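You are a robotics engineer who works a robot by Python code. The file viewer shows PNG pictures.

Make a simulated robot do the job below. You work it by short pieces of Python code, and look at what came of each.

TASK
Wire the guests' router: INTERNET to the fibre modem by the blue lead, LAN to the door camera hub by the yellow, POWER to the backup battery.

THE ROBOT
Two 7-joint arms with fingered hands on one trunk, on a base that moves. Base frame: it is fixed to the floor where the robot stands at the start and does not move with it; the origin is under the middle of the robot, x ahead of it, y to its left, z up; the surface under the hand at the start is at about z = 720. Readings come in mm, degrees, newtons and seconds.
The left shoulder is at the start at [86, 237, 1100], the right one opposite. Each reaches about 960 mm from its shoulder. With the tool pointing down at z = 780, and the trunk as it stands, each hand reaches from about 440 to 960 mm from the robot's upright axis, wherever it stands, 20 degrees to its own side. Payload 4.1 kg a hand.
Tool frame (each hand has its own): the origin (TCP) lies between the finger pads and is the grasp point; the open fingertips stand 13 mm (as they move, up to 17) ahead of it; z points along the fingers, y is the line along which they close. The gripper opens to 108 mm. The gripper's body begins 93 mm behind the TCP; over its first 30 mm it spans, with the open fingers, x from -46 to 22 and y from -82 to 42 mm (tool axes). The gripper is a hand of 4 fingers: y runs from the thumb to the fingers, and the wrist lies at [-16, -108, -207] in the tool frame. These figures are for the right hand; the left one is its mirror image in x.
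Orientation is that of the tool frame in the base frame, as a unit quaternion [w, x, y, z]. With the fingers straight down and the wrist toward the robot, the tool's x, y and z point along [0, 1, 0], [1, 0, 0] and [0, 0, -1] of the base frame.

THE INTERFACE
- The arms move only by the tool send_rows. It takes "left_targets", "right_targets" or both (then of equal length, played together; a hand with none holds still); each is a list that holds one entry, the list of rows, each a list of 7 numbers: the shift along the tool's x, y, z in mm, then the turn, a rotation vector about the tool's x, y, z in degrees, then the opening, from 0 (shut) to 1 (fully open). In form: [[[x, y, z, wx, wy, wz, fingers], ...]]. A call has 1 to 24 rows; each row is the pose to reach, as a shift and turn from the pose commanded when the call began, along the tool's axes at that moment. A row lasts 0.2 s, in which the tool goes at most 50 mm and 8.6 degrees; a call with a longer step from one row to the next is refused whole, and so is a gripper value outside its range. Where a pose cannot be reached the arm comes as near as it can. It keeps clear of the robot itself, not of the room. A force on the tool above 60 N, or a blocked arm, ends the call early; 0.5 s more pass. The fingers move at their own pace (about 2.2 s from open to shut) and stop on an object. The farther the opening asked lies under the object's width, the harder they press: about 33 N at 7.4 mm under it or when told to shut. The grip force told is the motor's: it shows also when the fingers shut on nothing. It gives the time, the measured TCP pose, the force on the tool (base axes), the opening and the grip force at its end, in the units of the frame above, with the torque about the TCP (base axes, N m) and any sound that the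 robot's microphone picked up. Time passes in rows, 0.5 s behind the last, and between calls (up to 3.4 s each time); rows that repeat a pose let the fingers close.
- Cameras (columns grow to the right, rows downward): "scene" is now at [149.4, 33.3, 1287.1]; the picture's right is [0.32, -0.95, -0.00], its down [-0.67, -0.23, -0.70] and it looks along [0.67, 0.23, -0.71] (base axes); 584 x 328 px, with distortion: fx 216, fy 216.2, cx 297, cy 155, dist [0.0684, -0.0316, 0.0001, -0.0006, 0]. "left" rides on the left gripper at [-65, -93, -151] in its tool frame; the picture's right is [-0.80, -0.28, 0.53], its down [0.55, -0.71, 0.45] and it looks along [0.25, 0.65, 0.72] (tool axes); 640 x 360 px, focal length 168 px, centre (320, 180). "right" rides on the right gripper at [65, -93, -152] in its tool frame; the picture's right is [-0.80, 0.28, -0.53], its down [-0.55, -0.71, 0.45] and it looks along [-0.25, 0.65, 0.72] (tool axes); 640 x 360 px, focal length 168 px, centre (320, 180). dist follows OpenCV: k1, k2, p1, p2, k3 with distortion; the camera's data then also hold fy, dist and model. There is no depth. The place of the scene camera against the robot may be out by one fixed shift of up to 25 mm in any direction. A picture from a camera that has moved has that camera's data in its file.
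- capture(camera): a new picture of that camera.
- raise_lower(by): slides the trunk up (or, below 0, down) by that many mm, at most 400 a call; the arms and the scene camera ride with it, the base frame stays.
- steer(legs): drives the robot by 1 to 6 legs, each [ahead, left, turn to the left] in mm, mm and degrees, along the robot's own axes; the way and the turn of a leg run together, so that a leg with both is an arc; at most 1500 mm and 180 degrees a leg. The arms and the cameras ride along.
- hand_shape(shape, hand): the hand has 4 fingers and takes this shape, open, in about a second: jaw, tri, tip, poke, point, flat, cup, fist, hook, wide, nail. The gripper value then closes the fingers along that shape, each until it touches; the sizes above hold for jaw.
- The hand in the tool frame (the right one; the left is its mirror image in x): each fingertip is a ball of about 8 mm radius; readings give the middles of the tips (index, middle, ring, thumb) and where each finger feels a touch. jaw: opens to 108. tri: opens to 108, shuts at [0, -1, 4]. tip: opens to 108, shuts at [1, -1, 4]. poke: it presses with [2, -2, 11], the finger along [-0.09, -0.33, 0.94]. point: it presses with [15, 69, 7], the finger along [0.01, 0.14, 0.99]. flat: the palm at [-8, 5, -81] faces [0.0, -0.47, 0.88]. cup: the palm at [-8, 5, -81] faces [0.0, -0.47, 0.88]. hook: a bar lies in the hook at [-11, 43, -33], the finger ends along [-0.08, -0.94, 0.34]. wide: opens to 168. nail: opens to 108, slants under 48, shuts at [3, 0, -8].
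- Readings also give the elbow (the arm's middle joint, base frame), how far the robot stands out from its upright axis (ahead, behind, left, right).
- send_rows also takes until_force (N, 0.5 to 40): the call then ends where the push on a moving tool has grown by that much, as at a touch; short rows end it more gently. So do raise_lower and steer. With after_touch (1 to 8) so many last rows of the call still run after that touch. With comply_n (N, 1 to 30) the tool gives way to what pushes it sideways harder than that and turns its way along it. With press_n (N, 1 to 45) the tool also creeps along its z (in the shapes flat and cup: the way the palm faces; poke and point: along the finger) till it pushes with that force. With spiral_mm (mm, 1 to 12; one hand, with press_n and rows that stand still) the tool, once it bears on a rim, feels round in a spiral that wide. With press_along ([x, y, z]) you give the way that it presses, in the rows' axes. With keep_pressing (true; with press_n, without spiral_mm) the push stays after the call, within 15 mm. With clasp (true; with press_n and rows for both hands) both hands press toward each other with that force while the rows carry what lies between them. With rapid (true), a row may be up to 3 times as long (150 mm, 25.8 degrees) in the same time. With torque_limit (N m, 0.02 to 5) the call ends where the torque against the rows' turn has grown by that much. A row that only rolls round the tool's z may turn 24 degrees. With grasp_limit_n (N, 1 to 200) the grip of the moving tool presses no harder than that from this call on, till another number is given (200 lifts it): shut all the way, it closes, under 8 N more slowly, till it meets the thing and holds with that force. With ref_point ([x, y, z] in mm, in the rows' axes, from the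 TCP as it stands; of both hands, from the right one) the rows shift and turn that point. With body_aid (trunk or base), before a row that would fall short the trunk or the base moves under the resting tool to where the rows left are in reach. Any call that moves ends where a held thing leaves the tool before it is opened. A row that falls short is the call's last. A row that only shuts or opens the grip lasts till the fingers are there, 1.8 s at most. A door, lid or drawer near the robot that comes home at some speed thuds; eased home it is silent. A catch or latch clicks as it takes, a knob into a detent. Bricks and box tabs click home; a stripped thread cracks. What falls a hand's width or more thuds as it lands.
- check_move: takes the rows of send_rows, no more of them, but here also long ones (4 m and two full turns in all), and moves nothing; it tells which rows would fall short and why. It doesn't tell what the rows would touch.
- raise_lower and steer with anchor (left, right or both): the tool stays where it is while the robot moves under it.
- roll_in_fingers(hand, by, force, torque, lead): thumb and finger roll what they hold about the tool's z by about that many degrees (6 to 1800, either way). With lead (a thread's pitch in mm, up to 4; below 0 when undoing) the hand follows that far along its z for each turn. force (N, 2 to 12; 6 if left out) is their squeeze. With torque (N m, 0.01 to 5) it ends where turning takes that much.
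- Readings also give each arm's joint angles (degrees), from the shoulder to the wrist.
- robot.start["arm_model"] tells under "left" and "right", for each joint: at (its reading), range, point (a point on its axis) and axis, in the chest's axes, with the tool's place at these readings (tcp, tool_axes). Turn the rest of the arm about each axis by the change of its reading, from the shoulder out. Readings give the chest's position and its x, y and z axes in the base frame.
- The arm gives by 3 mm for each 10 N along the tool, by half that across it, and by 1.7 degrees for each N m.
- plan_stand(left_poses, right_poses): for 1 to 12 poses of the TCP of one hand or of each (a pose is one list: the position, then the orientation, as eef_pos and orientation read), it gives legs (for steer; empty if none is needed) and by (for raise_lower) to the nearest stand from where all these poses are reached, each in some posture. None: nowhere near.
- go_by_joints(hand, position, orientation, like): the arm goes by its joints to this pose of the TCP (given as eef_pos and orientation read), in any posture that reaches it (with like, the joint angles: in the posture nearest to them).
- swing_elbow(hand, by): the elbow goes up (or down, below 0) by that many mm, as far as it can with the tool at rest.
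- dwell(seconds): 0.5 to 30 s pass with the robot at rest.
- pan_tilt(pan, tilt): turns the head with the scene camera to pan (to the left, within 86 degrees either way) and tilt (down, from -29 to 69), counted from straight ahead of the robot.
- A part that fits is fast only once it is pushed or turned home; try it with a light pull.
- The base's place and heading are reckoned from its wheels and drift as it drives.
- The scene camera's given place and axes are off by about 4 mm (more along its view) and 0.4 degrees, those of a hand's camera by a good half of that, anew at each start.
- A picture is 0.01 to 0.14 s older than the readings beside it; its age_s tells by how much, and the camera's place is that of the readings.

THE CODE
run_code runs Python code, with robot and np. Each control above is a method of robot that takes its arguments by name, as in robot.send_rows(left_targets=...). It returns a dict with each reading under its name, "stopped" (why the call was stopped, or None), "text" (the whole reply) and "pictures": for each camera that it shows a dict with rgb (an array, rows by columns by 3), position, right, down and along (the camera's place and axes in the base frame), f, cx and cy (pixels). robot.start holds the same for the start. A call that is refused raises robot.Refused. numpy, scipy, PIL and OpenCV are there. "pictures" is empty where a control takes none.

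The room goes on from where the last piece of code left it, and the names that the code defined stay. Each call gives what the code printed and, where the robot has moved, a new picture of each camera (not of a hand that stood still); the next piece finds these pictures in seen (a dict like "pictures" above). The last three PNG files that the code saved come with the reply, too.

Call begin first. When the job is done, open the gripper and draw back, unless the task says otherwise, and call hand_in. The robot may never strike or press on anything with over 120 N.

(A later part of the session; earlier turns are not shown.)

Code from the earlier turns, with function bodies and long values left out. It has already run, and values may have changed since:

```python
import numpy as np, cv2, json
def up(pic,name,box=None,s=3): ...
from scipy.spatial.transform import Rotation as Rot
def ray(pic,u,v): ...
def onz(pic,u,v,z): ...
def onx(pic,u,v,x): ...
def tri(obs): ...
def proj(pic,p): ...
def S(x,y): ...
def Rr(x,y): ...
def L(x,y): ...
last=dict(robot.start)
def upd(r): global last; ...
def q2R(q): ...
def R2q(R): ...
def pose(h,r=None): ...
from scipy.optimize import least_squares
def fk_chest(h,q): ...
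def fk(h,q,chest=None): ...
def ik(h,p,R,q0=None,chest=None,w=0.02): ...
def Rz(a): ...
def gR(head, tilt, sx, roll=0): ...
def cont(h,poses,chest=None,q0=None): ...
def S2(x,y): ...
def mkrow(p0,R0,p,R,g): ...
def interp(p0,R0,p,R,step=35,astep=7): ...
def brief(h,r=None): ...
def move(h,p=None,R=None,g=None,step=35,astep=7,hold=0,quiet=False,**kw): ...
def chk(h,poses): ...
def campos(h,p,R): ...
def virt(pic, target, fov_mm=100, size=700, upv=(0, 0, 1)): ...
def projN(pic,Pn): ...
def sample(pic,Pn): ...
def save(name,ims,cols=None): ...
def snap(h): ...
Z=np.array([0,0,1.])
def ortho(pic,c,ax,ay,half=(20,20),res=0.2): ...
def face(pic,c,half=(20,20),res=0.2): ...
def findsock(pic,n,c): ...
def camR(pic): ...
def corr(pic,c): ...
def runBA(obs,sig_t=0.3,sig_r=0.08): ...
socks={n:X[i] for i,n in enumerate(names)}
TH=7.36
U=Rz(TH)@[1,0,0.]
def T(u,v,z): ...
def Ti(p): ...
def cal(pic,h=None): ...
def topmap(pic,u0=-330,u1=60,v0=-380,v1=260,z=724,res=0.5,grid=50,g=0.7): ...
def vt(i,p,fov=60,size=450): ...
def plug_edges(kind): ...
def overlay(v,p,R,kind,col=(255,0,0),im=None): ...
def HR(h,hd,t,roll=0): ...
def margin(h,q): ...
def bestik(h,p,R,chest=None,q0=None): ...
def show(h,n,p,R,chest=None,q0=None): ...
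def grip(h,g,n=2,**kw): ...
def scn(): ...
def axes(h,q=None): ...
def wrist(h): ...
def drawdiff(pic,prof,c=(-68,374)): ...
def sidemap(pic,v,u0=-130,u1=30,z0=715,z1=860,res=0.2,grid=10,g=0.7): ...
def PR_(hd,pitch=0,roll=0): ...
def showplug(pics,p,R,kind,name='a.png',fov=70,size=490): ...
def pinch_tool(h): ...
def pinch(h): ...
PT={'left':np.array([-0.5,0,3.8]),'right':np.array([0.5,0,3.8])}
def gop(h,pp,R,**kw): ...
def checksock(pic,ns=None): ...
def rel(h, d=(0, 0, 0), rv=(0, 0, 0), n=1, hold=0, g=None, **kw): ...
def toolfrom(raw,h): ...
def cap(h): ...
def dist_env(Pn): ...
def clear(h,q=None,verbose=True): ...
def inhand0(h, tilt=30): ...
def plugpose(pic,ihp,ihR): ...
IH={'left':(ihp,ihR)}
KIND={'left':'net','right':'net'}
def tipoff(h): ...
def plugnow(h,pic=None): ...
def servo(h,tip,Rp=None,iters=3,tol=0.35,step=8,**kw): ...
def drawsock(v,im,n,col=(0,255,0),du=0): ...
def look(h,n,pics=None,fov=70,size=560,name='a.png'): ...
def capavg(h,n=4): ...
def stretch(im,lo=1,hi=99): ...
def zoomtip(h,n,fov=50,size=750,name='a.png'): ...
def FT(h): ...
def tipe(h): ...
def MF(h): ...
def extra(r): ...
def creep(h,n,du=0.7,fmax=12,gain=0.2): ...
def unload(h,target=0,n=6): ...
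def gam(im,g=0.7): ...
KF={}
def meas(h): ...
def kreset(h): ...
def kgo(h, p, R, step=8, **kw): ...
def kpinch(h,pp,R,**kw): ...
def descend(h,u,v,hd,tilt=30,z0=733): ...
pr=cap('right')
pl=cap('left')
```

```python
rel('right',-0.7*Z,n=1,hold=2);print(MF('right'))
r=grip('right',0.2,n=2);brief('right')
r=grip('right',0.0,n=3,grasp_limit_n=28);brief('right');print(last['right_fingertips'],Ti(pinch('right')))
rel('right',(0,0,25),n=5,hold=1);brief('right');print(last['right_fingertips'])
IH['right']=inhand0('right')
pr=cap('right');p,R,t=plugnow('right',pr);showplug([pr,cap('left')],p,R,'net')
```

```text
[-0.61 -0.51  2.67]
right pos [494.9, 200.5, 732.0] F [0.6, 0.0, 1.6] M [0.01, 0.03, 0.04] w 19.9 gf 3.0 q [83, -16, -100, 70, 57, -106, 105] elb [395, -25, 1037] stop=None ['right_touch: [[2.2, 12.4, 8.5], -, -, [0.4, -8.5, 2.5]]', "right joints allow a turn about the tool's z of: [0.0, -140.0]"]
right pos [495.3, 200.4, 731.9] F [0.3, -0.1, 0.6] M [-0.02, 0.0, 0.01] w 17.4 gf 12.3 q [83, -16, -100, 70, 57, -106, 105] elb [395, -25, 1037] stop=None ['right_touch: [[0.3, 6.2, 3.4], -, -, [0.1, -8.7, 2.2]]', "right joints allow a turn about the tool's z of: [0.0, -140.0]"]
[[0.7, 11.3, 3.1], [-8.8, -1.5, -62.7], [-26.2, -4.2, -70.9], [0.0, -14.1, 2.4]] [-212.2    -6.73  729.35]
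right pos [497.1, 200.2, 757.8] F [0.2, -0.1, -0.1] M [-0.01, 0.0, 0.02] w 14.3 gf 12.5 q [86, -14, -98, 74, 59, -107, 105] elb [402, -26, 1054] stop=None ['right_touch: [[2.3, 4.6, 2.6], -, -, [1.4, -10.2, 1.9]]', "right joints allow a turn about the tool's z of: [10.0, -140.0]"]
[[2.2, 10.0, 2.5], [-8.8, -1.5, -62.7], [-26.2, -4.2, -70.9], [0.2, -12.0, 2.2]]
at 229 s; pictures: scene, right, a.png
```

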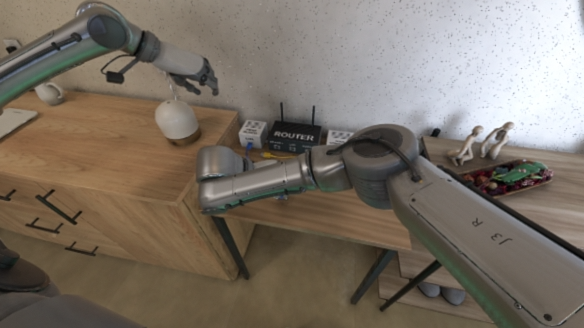

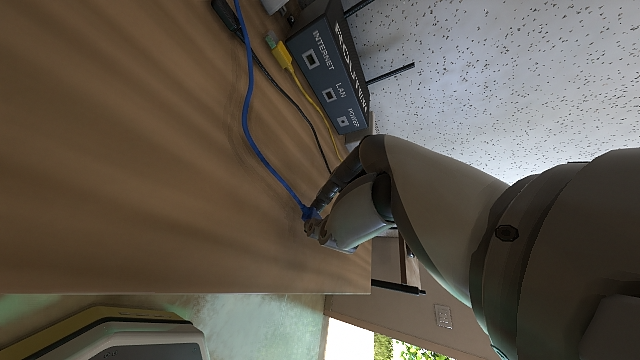

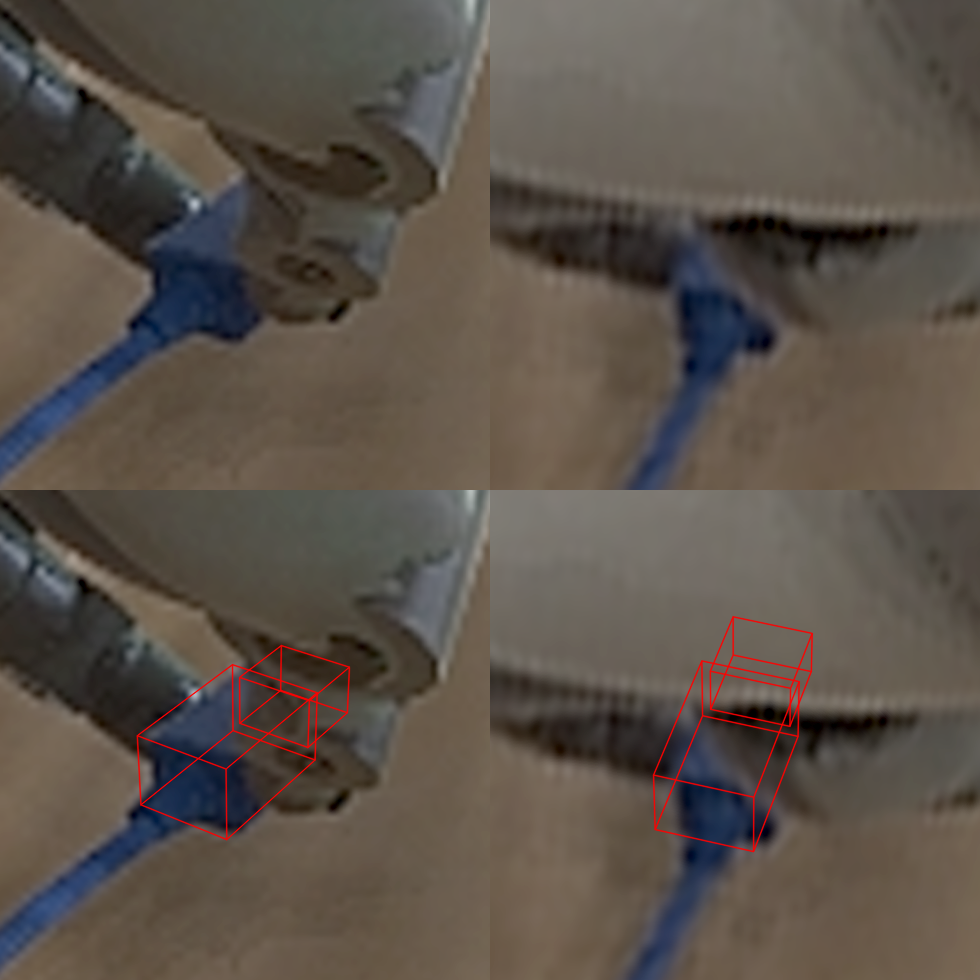

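```python
gop('right',T(-170,10,757),HR('right',-80,30),step=12,astep=4);clear('right')
gop('right',T(-125,30,760),HR('right',-45,30),step=12,astep=4);clear('right')
gop('right',T(-85,50,760),HR('right',-10,30),step=12,astep=4);clear('right')
print(last['right_fingertips'])
```

```text
right pos [532.2, 223.3, 762.2] F [-0.4, 0.2, 0.2] M [-0.03, -0.01, 0.04] w 13.6 gf 12.6 q [88, -10, -102, 80, 47, -93, 89] elb [418, -46, 1068] stop=None ['right_touch: [[0.5, 5.2, 2.9], -, -, [-0.3, -10.4, 1.7]]', "right joints allow a turn about the tool's z of: [20.0, -120.0]"]
   err [-0.8  0.4  1.7] 0.6
   clear right [('cab', (117, 2)), ('table', (118, 2)), ('dev', (252, 4))]
right pos [574.7, 247.9, 762.6] F [-0.8, -0.2, 0.2] M [-0.01, 0.03, 0.02] w 13.6 gf 12.6 q [85, 0, -102, 85, 30, -69, 65] elb [447, -107, 1069] stop=None ['right_touch: [[1.0, 5.4, 2.5], -, -, [-0.5, -10.0, 2.3]]', "right joints allow a turn about the tool's z of: [60.0, -90.0]"]
   err [ 0.3 -0.1 -0.9] 0.2
   clear right [('table', (121, 2)), ('cab', (180, 2)), ('dev', (226, 4))]
right pos [610.7, 270.7, 762.9] F [0.1, -0.2, -0.1] M [0.04, -0.02, -0.03] w 11.9 gf 12.1 q [87, 6, -107, 81, 29, -32, 41] elb [460, -143, 1089] stop=None ['right_touch: [[0.8, 5.4, 2.7], -, -, [0.3, -10.3, 3.1]]', "right joints allow a turn about the tool's z of: [90.0, -20.0]"]
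   err [-0.5 -1.4 -0.6] 0.4
   clear right [('table', (123, 2)), ('dev', (176, 4)), ('ant', (222, 4))]
[[0.9, 8.6, 3.4], [-8.8, -1.5, -62.7], [-26.2, -4.2, -70.9], [0.3, -12.0, 2.8]]
at 239 s; pictures: scene, right
```

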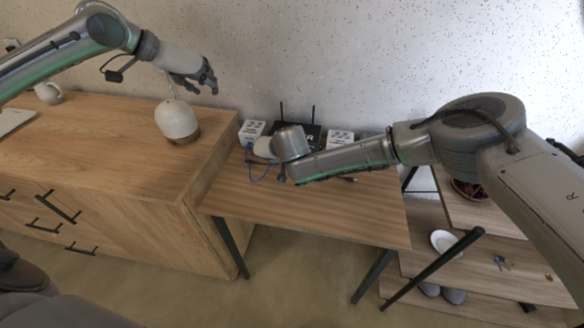

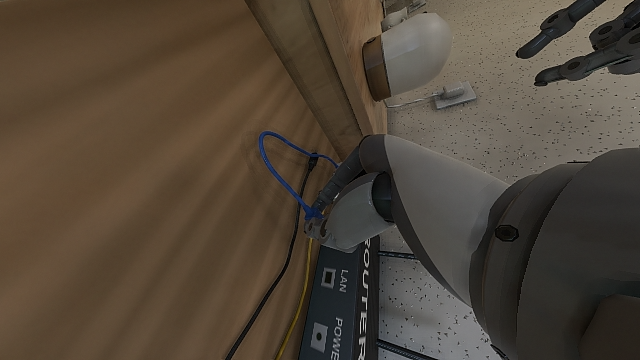

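```python
r=upd(robot.swing_elbow(hand='right',by=-110));brief('right');clear('right')
gop('right',T(-65,58,755),HR('right',0,30),step=12,astep=4);clear('right')
q,e1,e2=ik('left',T(35,135,848),HR('left',-10,60));print(q,e1,e2);clear('left',q)
move('left',T(0,170,920),HR('left',0,50));clear('left')
```

```text
right pos [611.3, 270.9, 763.4] F [0.4, -0.1, 0.7] M [-0.03, 0.0, 0.01] w 11.1 gf 12.3 q [69, 5, -83, 81, 31, -46, 10] elb [435, -166, 985] stop=None ['right_touch: [[1.2, 4.7, 2.6], -, -, [0.1, -9.4, 1.5]]']
   clear right [('table', (123, 2)), ('post', (139, 3)), ('shelf', (156, 3))]
right pos [629.8, 282.5, 759.6] F [-1.0, 0.1, 0.4] M [0.0, 0.02, 0.0] w 13.3 gf 13.1 q [73, 5, -86, 75, 44, -35, -3] elb [445, -159, 1009] stop=None ['right_touch: [[2.0, 4.7, 3.6], -, -, [0.4, -10.7, 2.4]]', "right joints allow a turn about the tool's z of: [60.0, -60.0]"]
   err [-0.2  0.1  1.1] 0.4
   clear right [('table', (118, 2)), ('dev', (149, 4)), ('post', (162, 3))]
[  21.4    56.59  -15.84  100.34   89.45  -40.3  -101.21] 0.006074030086573915 0.00341943194157959
   clear left [('diff', (36, 0)), ('cab', (46, 2)), ('dev', (123, 2))]
left pos [681.7, 402.5, 920.1] F [0.3, 0.0, -0.6] M [0.0, 0.0, 0.02] w 32.5 gf 0.0 q [20, 69, -14, 112, 80, -44, -69] elb [188, 586, 1009] stop=None ['right_touch: [[2.0, 4.8, 3.7], -, -, [1.6, -10.9, 2.4]]', "left joints allow a turn about the tool's z of: [220.0, -110.0]"]
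   err [0.1 0.5 0.1] 0.2
   clear left [('diff', (92, 2)), ('cab', (147, 2)), ('wall', (185, 4))]
at 246 s; pictures: scene, right, left
```

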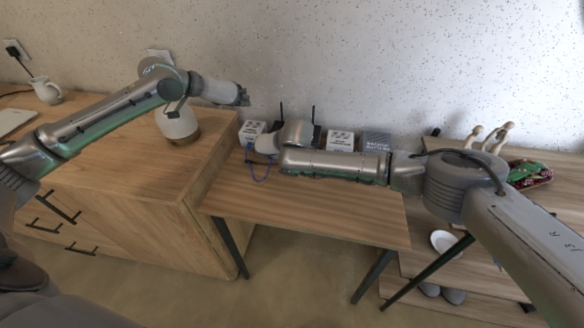

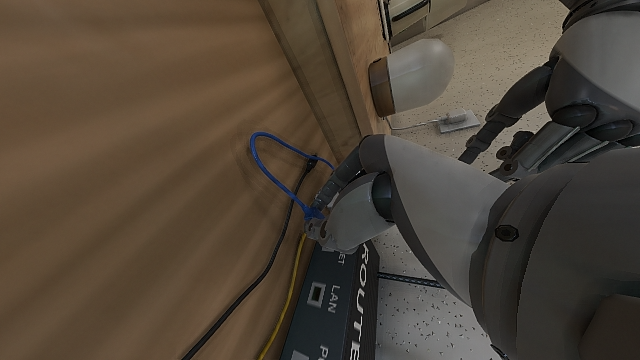

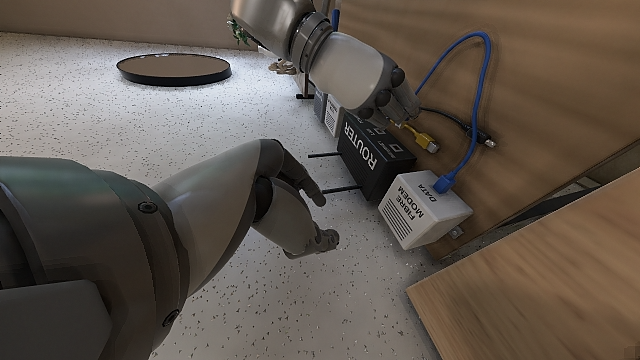

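```python
move('left',T(35,130,850),HR('left',-8,60),step=20);clear('left')
pl=capavg('left');pr=capavg('right')
p,R,t=plugnow('right',pr);showplug([pr,pl],p,R,'net',size=630)
```

```text
left pos [723.6, 367.1, 849.9] F [-0.1, -0.4, 0.6] M [0.0, 0.02, -0.01] w 32.5 gf 0.0 q [22, 58, -19, 103, 85, -36, -94] elb [212, 553, 952] stop=None ['right_touch: [[0.7, 4.7, 3.3], -, -, [-0.2, -9.4, 2.4]]', "left joints allow a turn about the tool's z of: [240.0, -100.0]"]
   err [ 2.2  0.3 -0.1] 0.2
   clear left [('cab', (50, 2)), ('diff', (50, 0)), ('dev', (127, 2))]
at 252 s; pictures: scene, left, a.png
```

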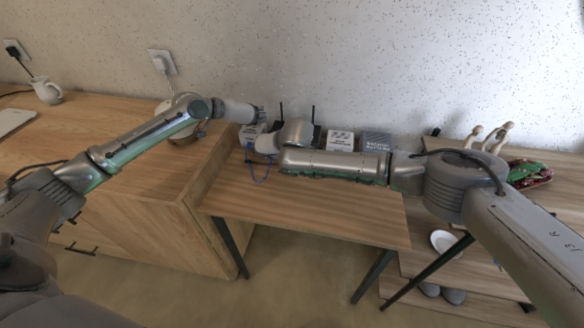

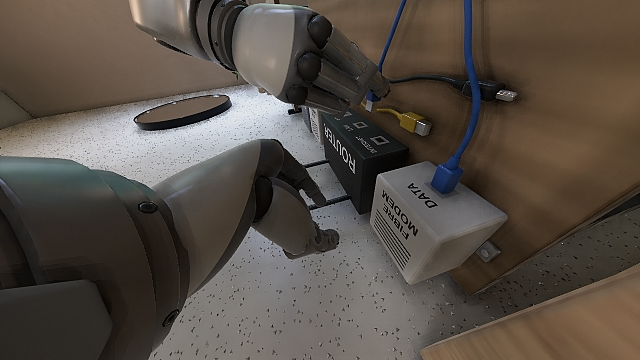

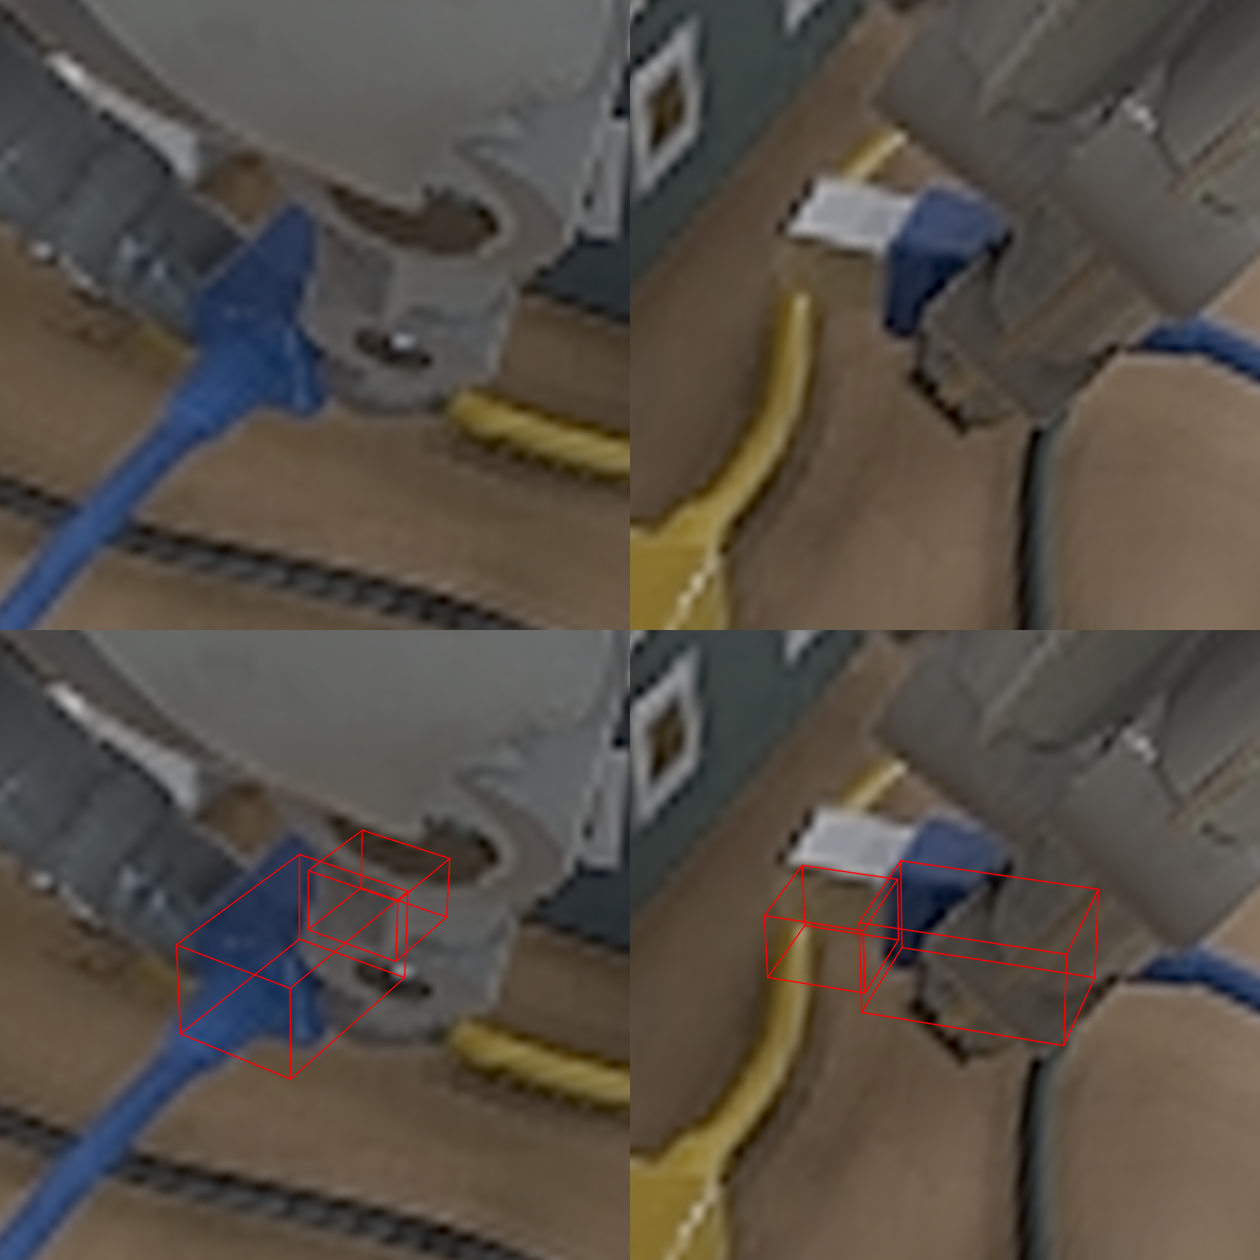

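```python
def fitplug(obs,p0,R0,wp=0.02,wr=0.02):
    def f(x):
        R=R0@Rot.from_rotvec(np.radians(x[3:])).as_matrix();p=p0+x[:3];res=[]
        for v,m,uv in obs:
            P3=p+R@np.array(m,float);sc=np.linalg.norm(P3-v['position'])/v['f']
            res+=list((proj(v,P3)-uv)*sc)
        return np.r_[res,wp*x[:3],wr*x[3:]]
    s=least_squares(f,np.zeros(6),loss='soft_l1',f_scale=0.7)
    R=R0@Rot.from_rotvec(np.radians(s.x[3:])).as_matrix();p=p0+s.x[:3]
    print('shift',Rz(-TH)@s.x[:3],'rot(roll,pitch down,yaw)',s.x[3:],'res',s.fun[:-6].round(1))
    return p,R
def views_for(pics,p,R,fov=70,size=630): return [virt(pic,p+R@[4,0,0],fov,size) for pic in pics]
vo,vl=views_for([pr,pl],p,R)
ob=[(vl,(22.7,-5.7,3.8),(188,180)),(vl,(22.7,5.7,3.8),(153,236)),(vl,(11.5,5.7,3.8),(256,251)),(vl,(11.2,-6.9,5.3),(292,189)),(vl,(11.2,6.9,5.3),(260,250)),(vl,(11.2,6.9,-5.3),(259,332)),
(vo,(11.2,6.9,5.3),(301,205)),(vo,(-11.2,6.9,5.3),(195,297)),(vo,(-11.2,-6.9,5.3),(288,320)),(vo,(-11.2,-6.9,-5.3),(310,413)),(vo,(-22,0,0),(192,422))]
p2,R2=fitplug(ob,p,R)
showplug([pr,pl],p2,R2,'net',size=630)
```

```text
shift [-1.73 -2.65  5.43] rot(roll,pitch down,yaw) [-6.58 -2.25  2.28] res [ 0.1  0.2  0.5  0.3  0.1  0.4 -0.3 -1.  -0.4 -0.  -0.2 -0.5 -0.  -0.3 -0.9  0.4  1.1  0.6  0.2  0.2 -0.4 -0.8]
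at 252 s; pictures: a.png
```

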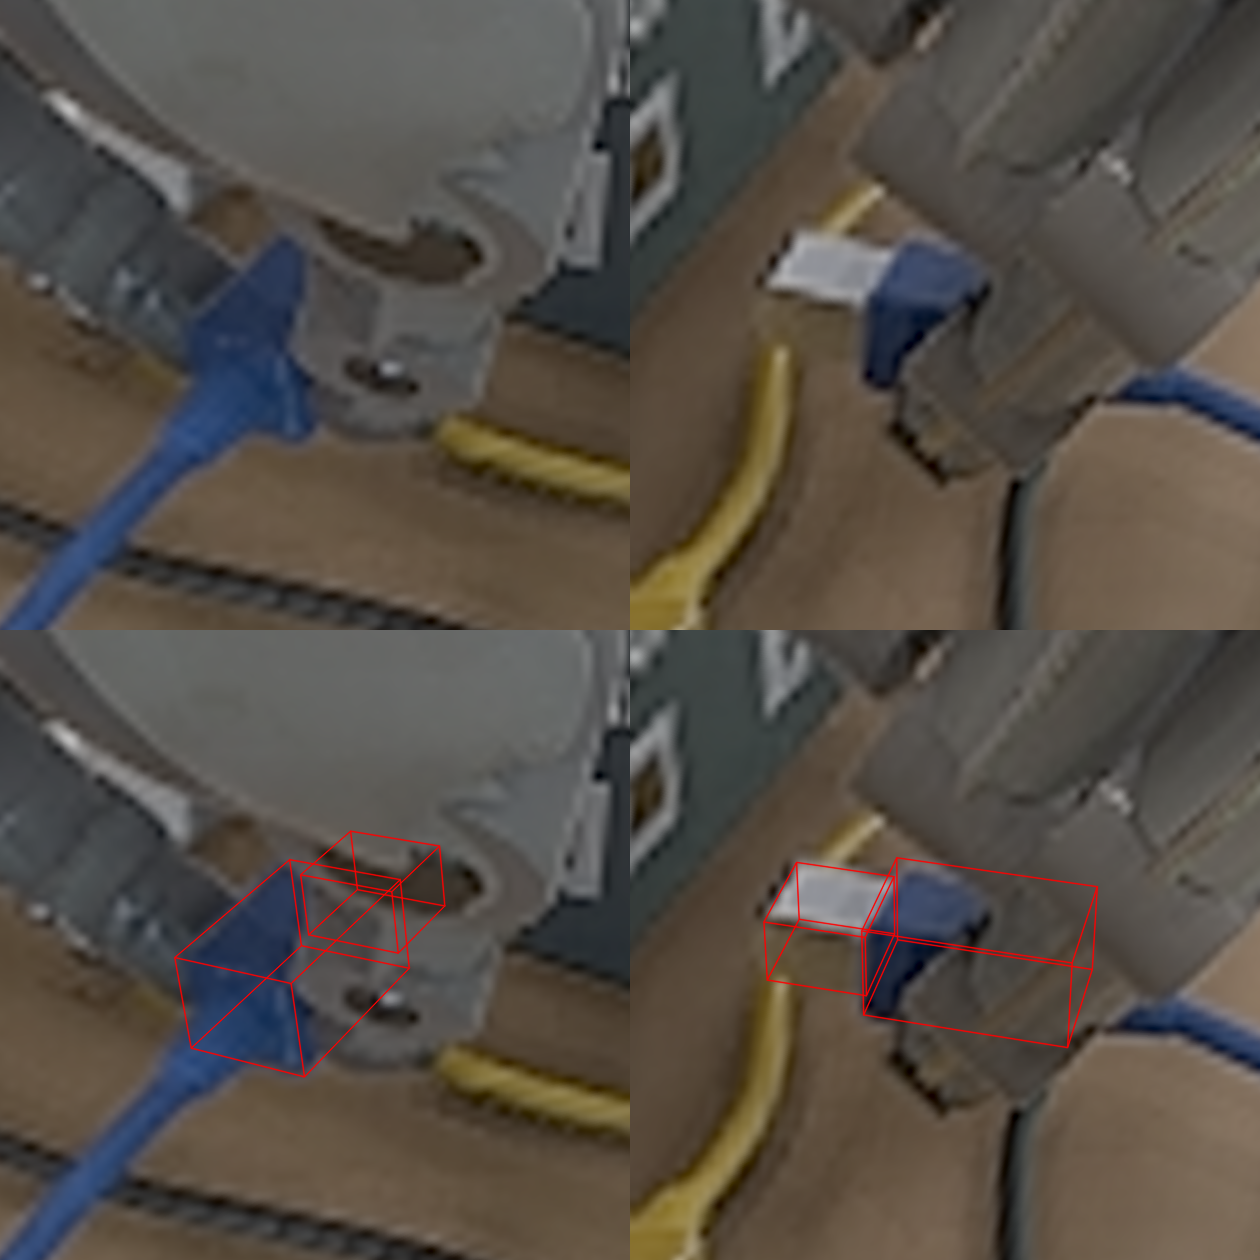

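```python
def setIH(h,own,p,R): IH[h]=(own['Rt'].T@(p-own['tcp']),own['Rt'].T@R)
setIH('right',pr,p2,R2);print(IH['right'][0])
def ktip(h,tip,Rp=None,**kw):
    Rp=PR_(0) if Rp is None else Rp
    Rt=Rp@IH[h][1].T;pt=np.array(tip)-Rp@tipoff(h)-Rt@IH[h][0]
    return kgo(h,pt,Rt,**kw)
kreset('right')
for du in(-28,-16,-8): ktip('right',socks['inet']+du*U,until_force=4)
brief('right');clear('right');print(last['right_fingertips'])
pl=capavg('left');pr=capavg('right');checksock(pl)
def kplug(h):
    pe,Re,_=KF[h];return pe+Re@IH[h][0],Re@IH[h][1]
def look2(h,n,own,oth,fov=70,size=630):
    p,R=plugpose(own,*IH[h]);p_,R_=kplug(h);t1=[];t2=[];vs=[]
    for pic,pp,RR in [(own,p,R),(oth,p_,R_)]:
        v=virt(pic,pp+RR@[8,0,0],fov,size);vs.append(v);t1.append(gam(v['rgb']));t2.append(drawsock(v,overlay(v,pp,RR,KIND[h]),n))
    save('a.png',t1+t2,2);return vs
vo,vl=look2('right','inet',pr,pl)
```

```text
[ 0.5  -2.64  1.34]
   meas-target [ 0.23  0.07 -1.46] ang 0.27
   meas-target [ 0.59  0.5  -1.23] ang 0.22
   meas-target [-0.88 -0.31  0.17] ang 0.3
right pos [664.5, 290.4, 744.8] F [0.4, 0.1, -0.3] M [-0.01, 0.01, 0.0] w 13.0 gf 12.0 q [72, 2, -86, 65, 51, -25, -8] elb [435, -145, 1005] stop=None ['right_touch: [[1.1, 4.1, 3.2], -, -, [0.0, -10.2, 3.4]]', "right joints allow a turn about the tool's z of: [50.0, 0.0]"]
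   clear right [('table', (97, 2)), ('dev', (106, 4)), ('ant', (149, 4))]
[[0.8, 8.9, 3.3], [-9.3, -2.9, -64.5], [-27.4, -4.0, -71.5], [-0.1, -12.7, 1.8]]
at 261 s; pictures: scene, right, a.png
```

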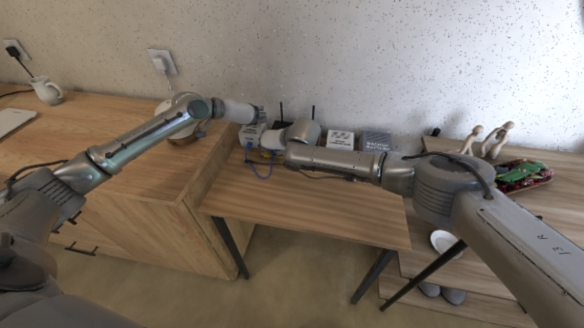

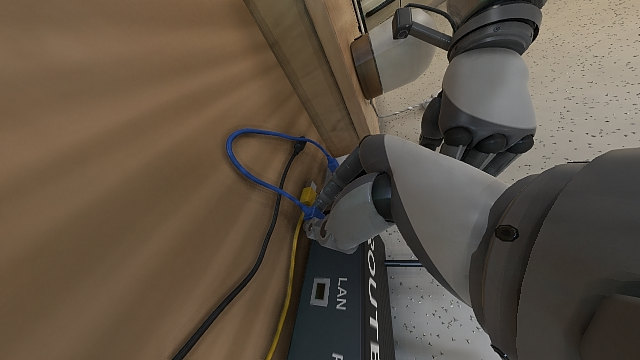

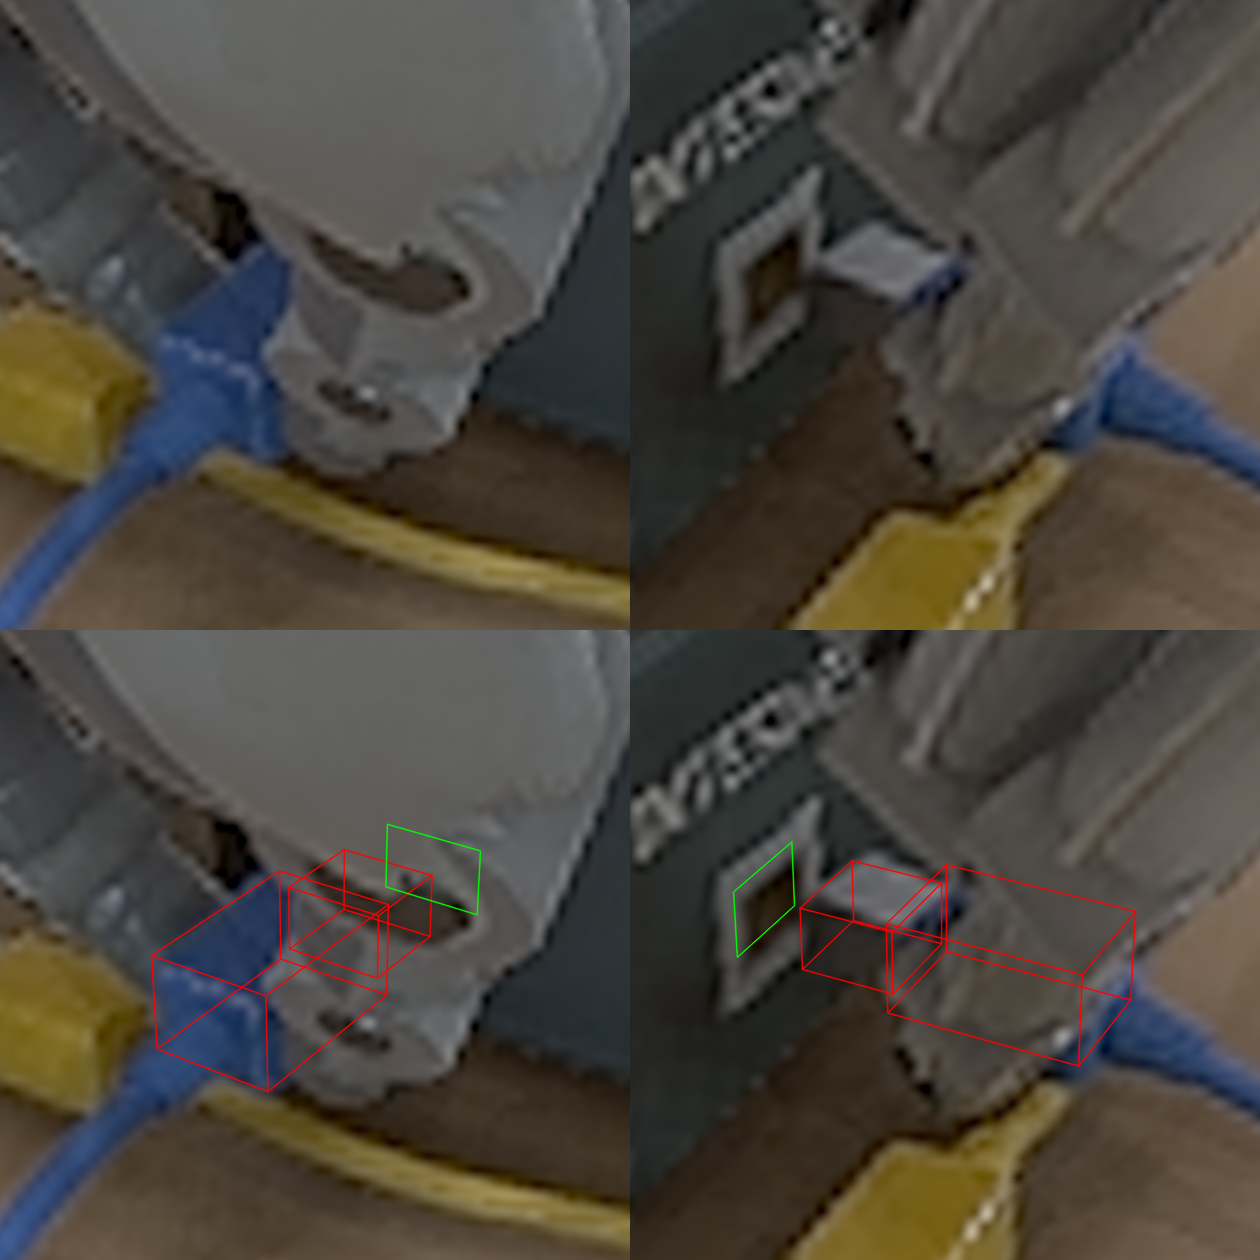

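```python
def reg(pic,ns,thr=0.75):
    A=np.zeros((3,3));b=np.zeros(3)
    for n in ns:
        p,s,dx,dy=findsock(pic,n,socks[n]);print('   reg',n,round(s,2),round(-dx,1),round(-dy,1))
        if s<thr: continue
        d=p-pic['position'];d/=np.linalg.norm(d);M=np.eye(3)-np.outer(d,d);A+=M;b+=M@(socks[n]-p)
    sh=np.linalg.solve(A+0.05*np.eye(3),b);out=dict(pic);out['position']=pic['position']+sh
    if 'tcp' in pic: out['tcp']=pic['tcp']+sh
    print('   shift',Rz(-TH)@sh);return out
plr=reg(pl,['inet']);prr=reg(pr,['lan'])
p,R=kplug('right')
vo,vl=[virt(x,p+R@[2,0,0],60,720) for x in(prr,plr)]
save('a.png',[stretch(vo['rgb']),drawsock(vl,stretch(vl['rgb']),'inet')])
```

```text
reg inet 0.86 -1.6 -2.4
   shift [ 1.03 -0.14  1.13]
   reg lan 0.98 0.6 1.4
   shift [-0.47 -0.67 -1.06]
at 261 s; pictures: a.png
```

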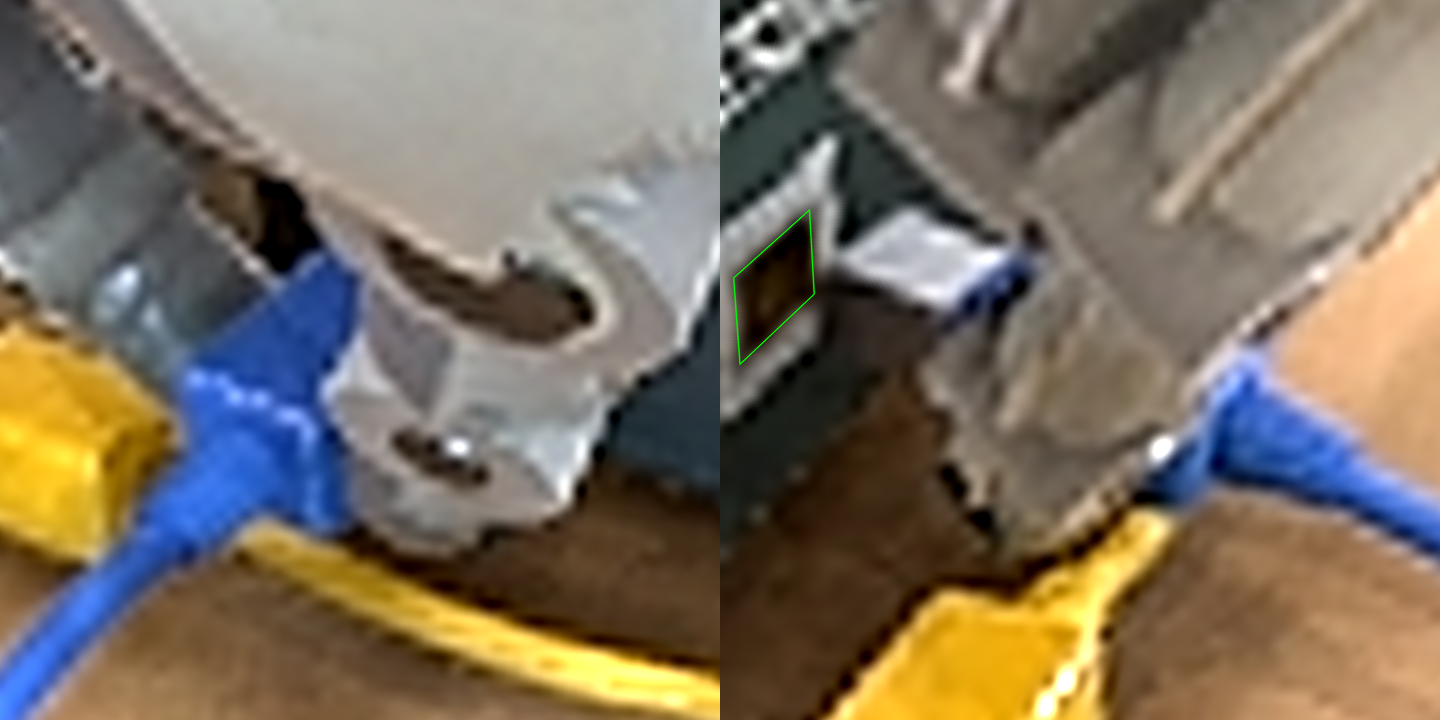

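```python
ob=[(vl,(22.7,-5.7,3.8),(188,207)),(vl,(22.7,5.7,3.8),(112,268)),(vl,(11.5,5.7,3.8),(222,310)),(vl,(11.5,-5.7,3.8),(297,250)),(vl,(-11.2,6.9,-5.3),(460,510)),(vl,(-22,0,0),(632,465)),
(vo,(11.2,6.9,5.3),(335,245)),(vo,(-11.2,6.9,5.3),(182,378)),(vo,(-11.2,-6.9,5.3),(312,420)),(vo,(-11.2,-6.9,-5.3),(325,535)),(vo,(-22,0,0),(168,532))]
p2,R2=fitplug(ob,p,R)
def ypr(R): return Rot.from_matrix(Rz(-TH)@R).as_euler('ZYX',degrees=True)
print('tip',Ti(p2+R2@tipoff('right')),ypr(R2),'sock',Ti(socks['inet']))
showplug([prr,plr],p2,R2,'net',size=630)
```

```text
shift [-0.59  0.46 -0.17] rot(roll,pitch down,yaw) [-2.05 -9.22 -1.06] res [-0.3 -0.1  0.5  0.2  1.2  0.7  0.3  0.2  0.3  0.5 -0.3  0.5  0.6 -1.1 -0.3 -0.4  0.3  0.1  0.7 -0.7  0.1 -0.3]
tip [ -9.03  60.   746.87] [-0.87 -9.3  -2.  ] sock [  0.07  59.97 743.28]
at 261 s; pictures: a.png
```

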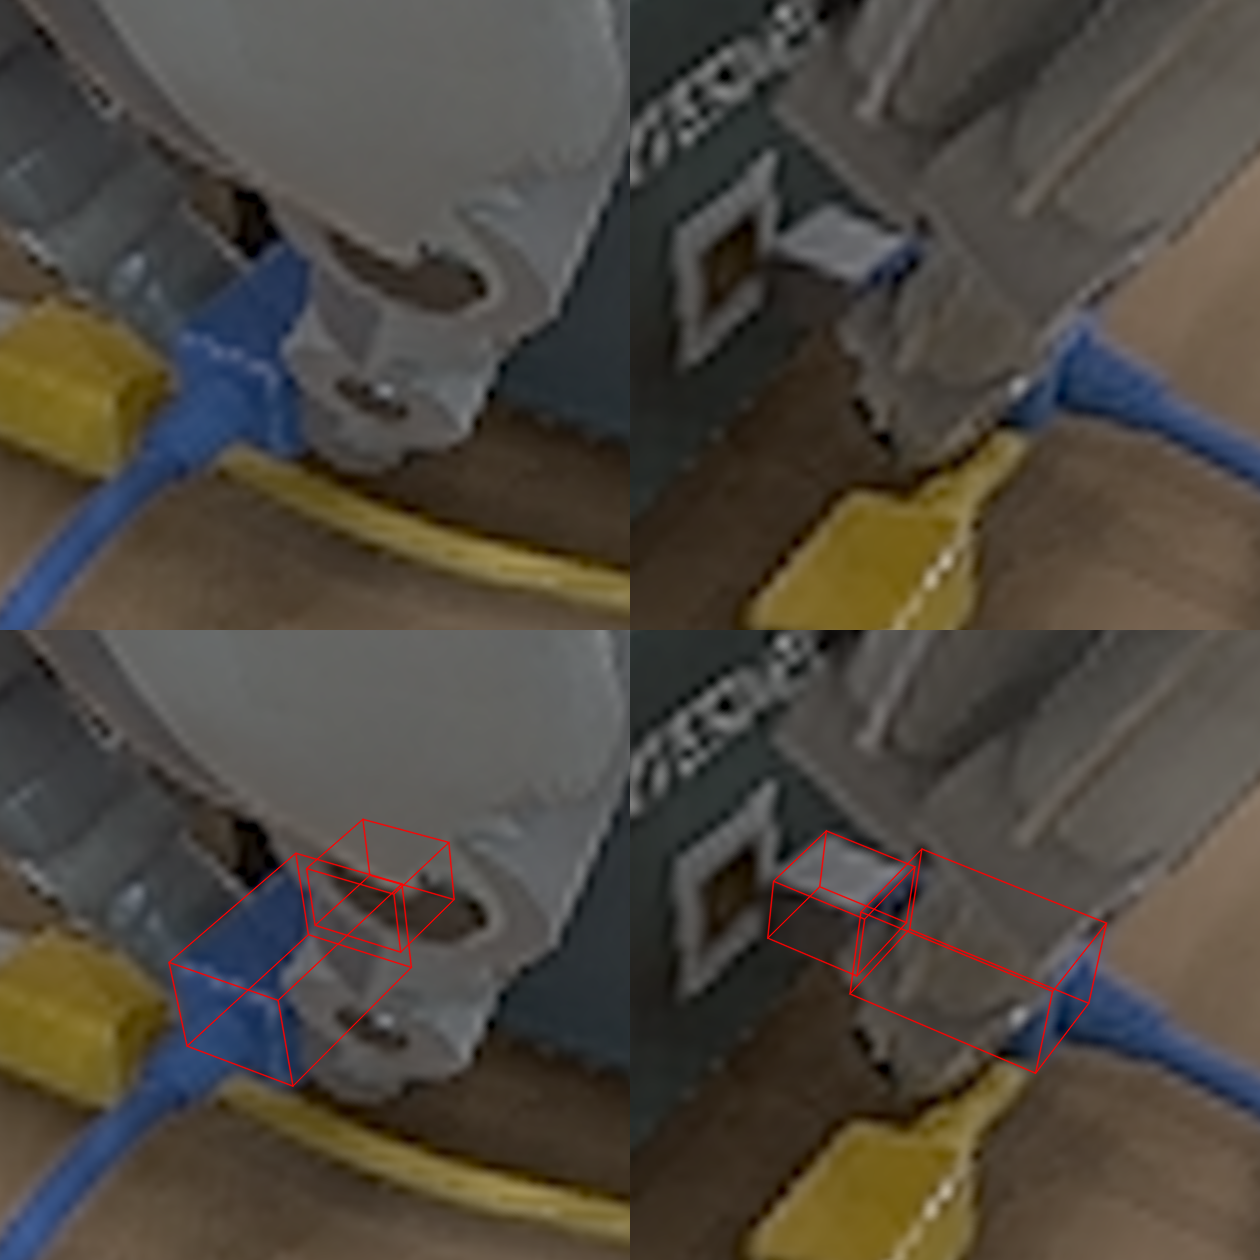

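```python
def setIHk(h,p,R):
    pe,Re,_=KF[h];IH[h]=(Re.T@(p-pe),Re.T@R)
setIHk('right',p2,R2)
ktip('right',socks['inet']-4*U,PR_(0,3),until_force=3);brief('right')
def pair(h,n,nown,fov=60,size=720):
    o='right' if h=='left' else 'left'
    oth=reg(capavg(o),[n] if not isinstance(n,list) else n);own=reg(capavg(h),nown)
    p,R=kplug(h);vs=[virt(x,p+R@[2,0,0],fov,size) for x in(own,oth)]
    t=[stretch(v['rgb']) for v in vs];nn=n if not isinstance(n,list) else n[0]
    save('a.png',t);save('b.png',[drawsock(v,overlay(v,p,R,KIND[h],im=x.copy()),nn) for v,x in zip(vs,t)])
    return own,oth,vs[0],vs[1],p,R
prr,plr,vo,vl,p,R=pair('right','inet',['lan'])
```

```text
meas-target [-1.13 -0.17 -1.09] ang 0.26
right pos [668.4, 290.6, 742.6] F [-0.3, -0.6, -0.6] M [-0.01, -0.03, -0.03] w 13.5 gf 12.7 q [78, 2, -89, 60, 78, -21, -23] elb [442, -127, 1033] stop=None ['right_touch: [[1.3, 4.2, 3.0], -, -, [0.1, -10.7, 2.2]]', "right joints allow a turn about the tool's z of: [0.0, 0.0]"]
   reg inet 0.73 -1.4 -2.2
   shift [0. 0. 0.]
   reg lan 0.97 1.0 0.2
   shift [ 0.09 -0.93 -0.25]
at 267 s; pictures: scene, right, a.png, b.png
```

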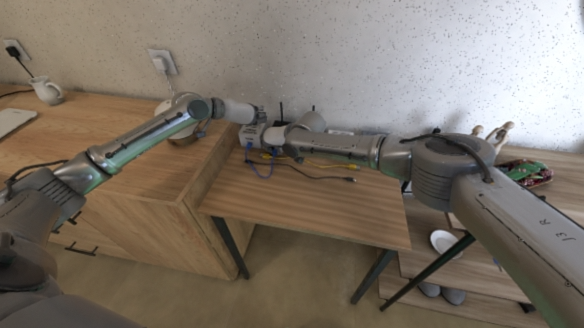

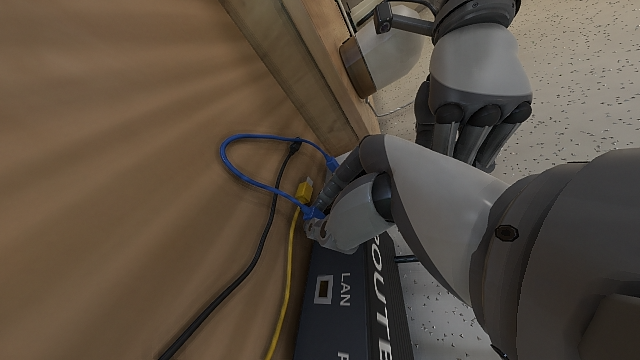

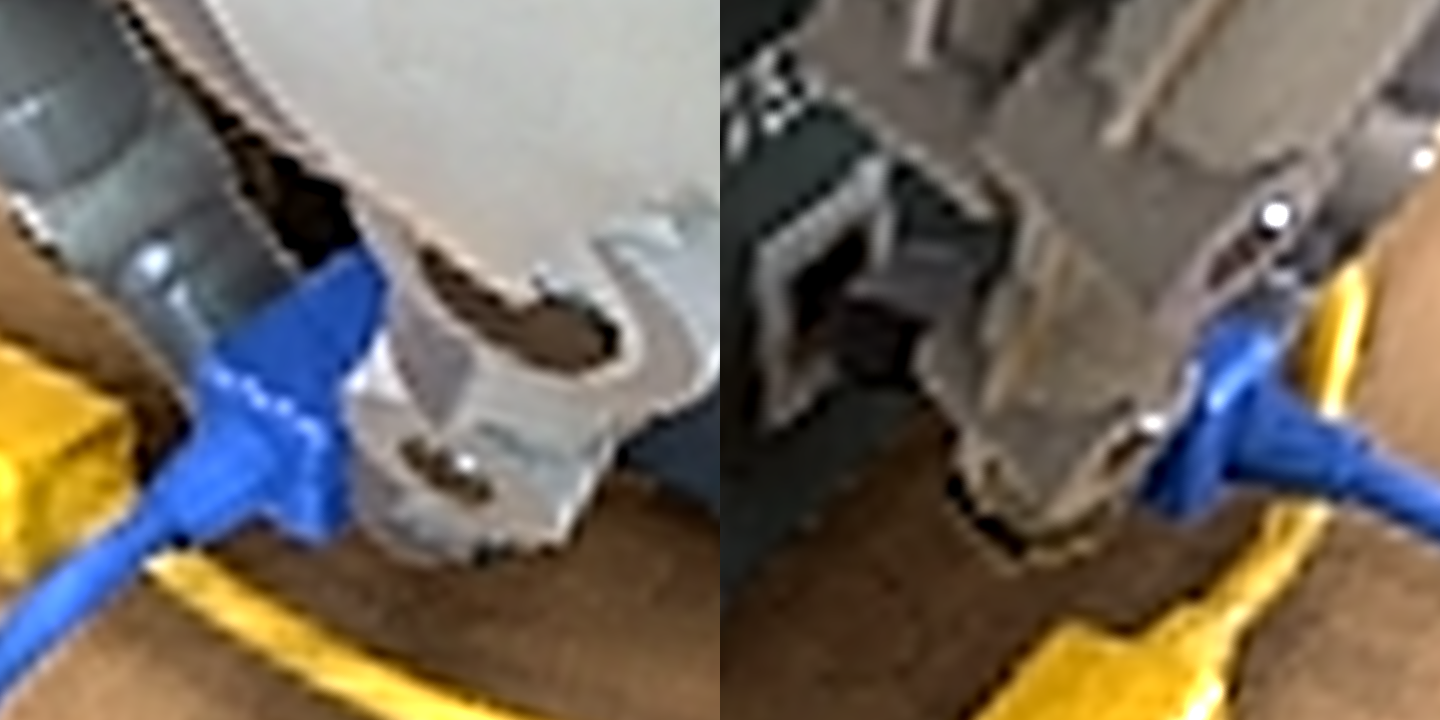

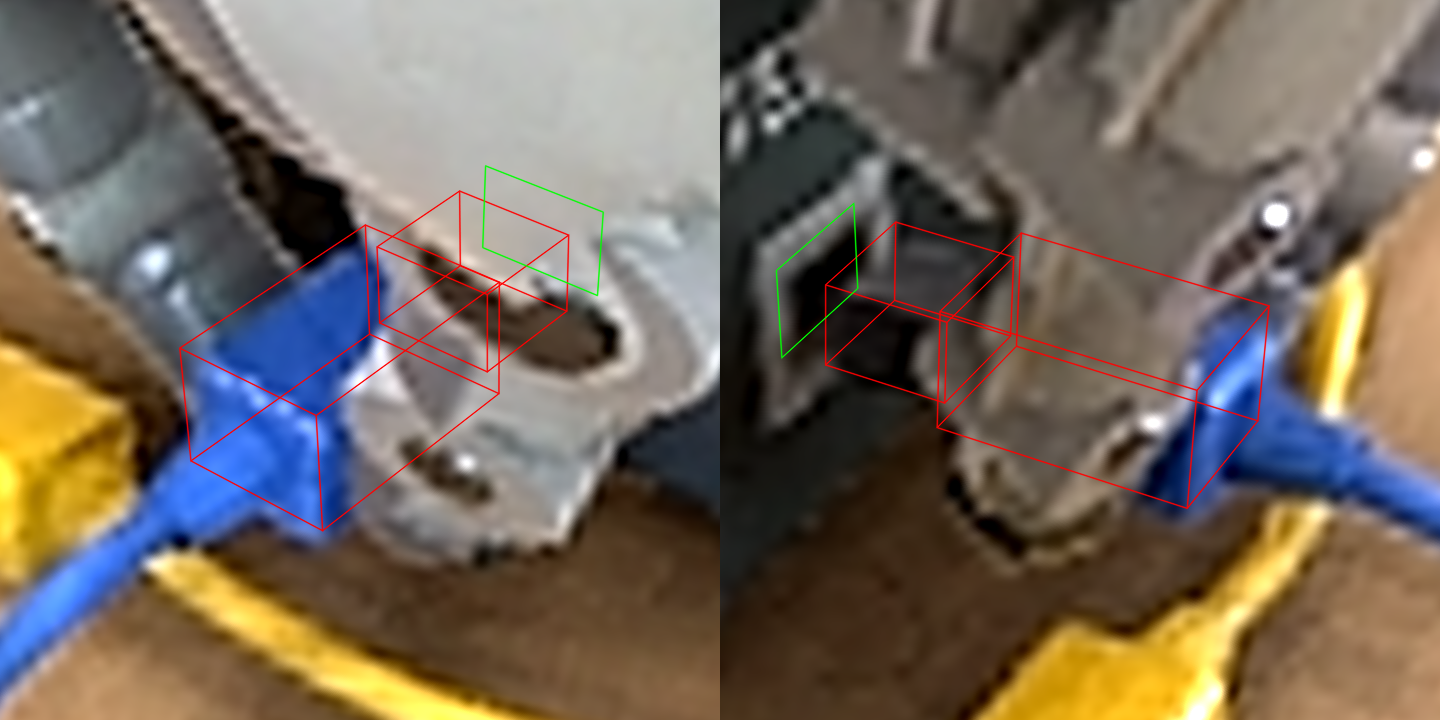

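```python
rel('right',9*U,n=18,hold=2,until_force=4);brief('right');print(MF('right'),tipe('right'))
creep('right',6,fmax=8)
print(last.get('right_touch'))
prr,plr,vo,vl,p,R=pair('right','inet',['lan'])
```

```text
right pos [674.4, 293.0, 744.1] F [-2.0, -1.7, 0.3] M [-0.02, -0.02, -0.07] w 11.5 gf 18.2 q [78, 1, -88, 58, 81, -22, -27] elb [445, -122, 1034] stop=stopped in row 15 (right hand): the force on the tool changed by as much as was asked; the commanded pose now lies on the row's line, as far along as the tool got ['right_touch: [[2.3, 4.0, 3.7], -, -, [0.9, -10.5, 1.9]]', "right joints allow a turn about the tool's z of: [0.0, 0.0]", "stopped in row 15 (right hand): the force on the tool changed by as much as was asked; the commanded pose now lies on the row's line, as far along as the tool got"]
[-2.2  -1.43  0.3 ] [  1.22  60.88 743.44]
0 lat [-0.29  0.  ] F [-2.9   0.32 -0.01] M [0.01 0.02 0.  ] tip [  1.01  60.9  743.94] gf 27.7 w 9.5 []
1 lat [0. 0.] F [-4.27  1.42  0.16] M [-0.03  0.02  0.01] tip [  1.29  60.67 743.5 ] gf 28.5 w 9.5 []
2 lat [0.28 0.  ] F [-5.83 -0.25  0.15] M [-0.01  0.01 -0.04] tip [  1.44  61.05 743.3 ] gf 28.4 w 9.5 []
3 lat [0. 0.] F [-7.66 -0.57 -0.04] M [-0.05  0.01 -0.04] tip [  1.68  61.33 743.49] gf 27.9 w 9.6 []
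4 lat [0. 0.] F [-8.56 -0.26  0.24] M [-0.06  0.02  0.  ] tip [  3.23  60.15 743.02] gf 28.3 w 9.6 []
[[2.1, 5.8, 2.6], None, None, [1.1, -9.7, 2.6]]
   reg inet 0.53 2.2 0.2
   shift [0. 0. 0.]
   reg lan 0.97 2.0 -0.8
   shift [ 0.69 -1.7   0.24]
at 281 s; pictures: scene, right, a.png, b.png
```

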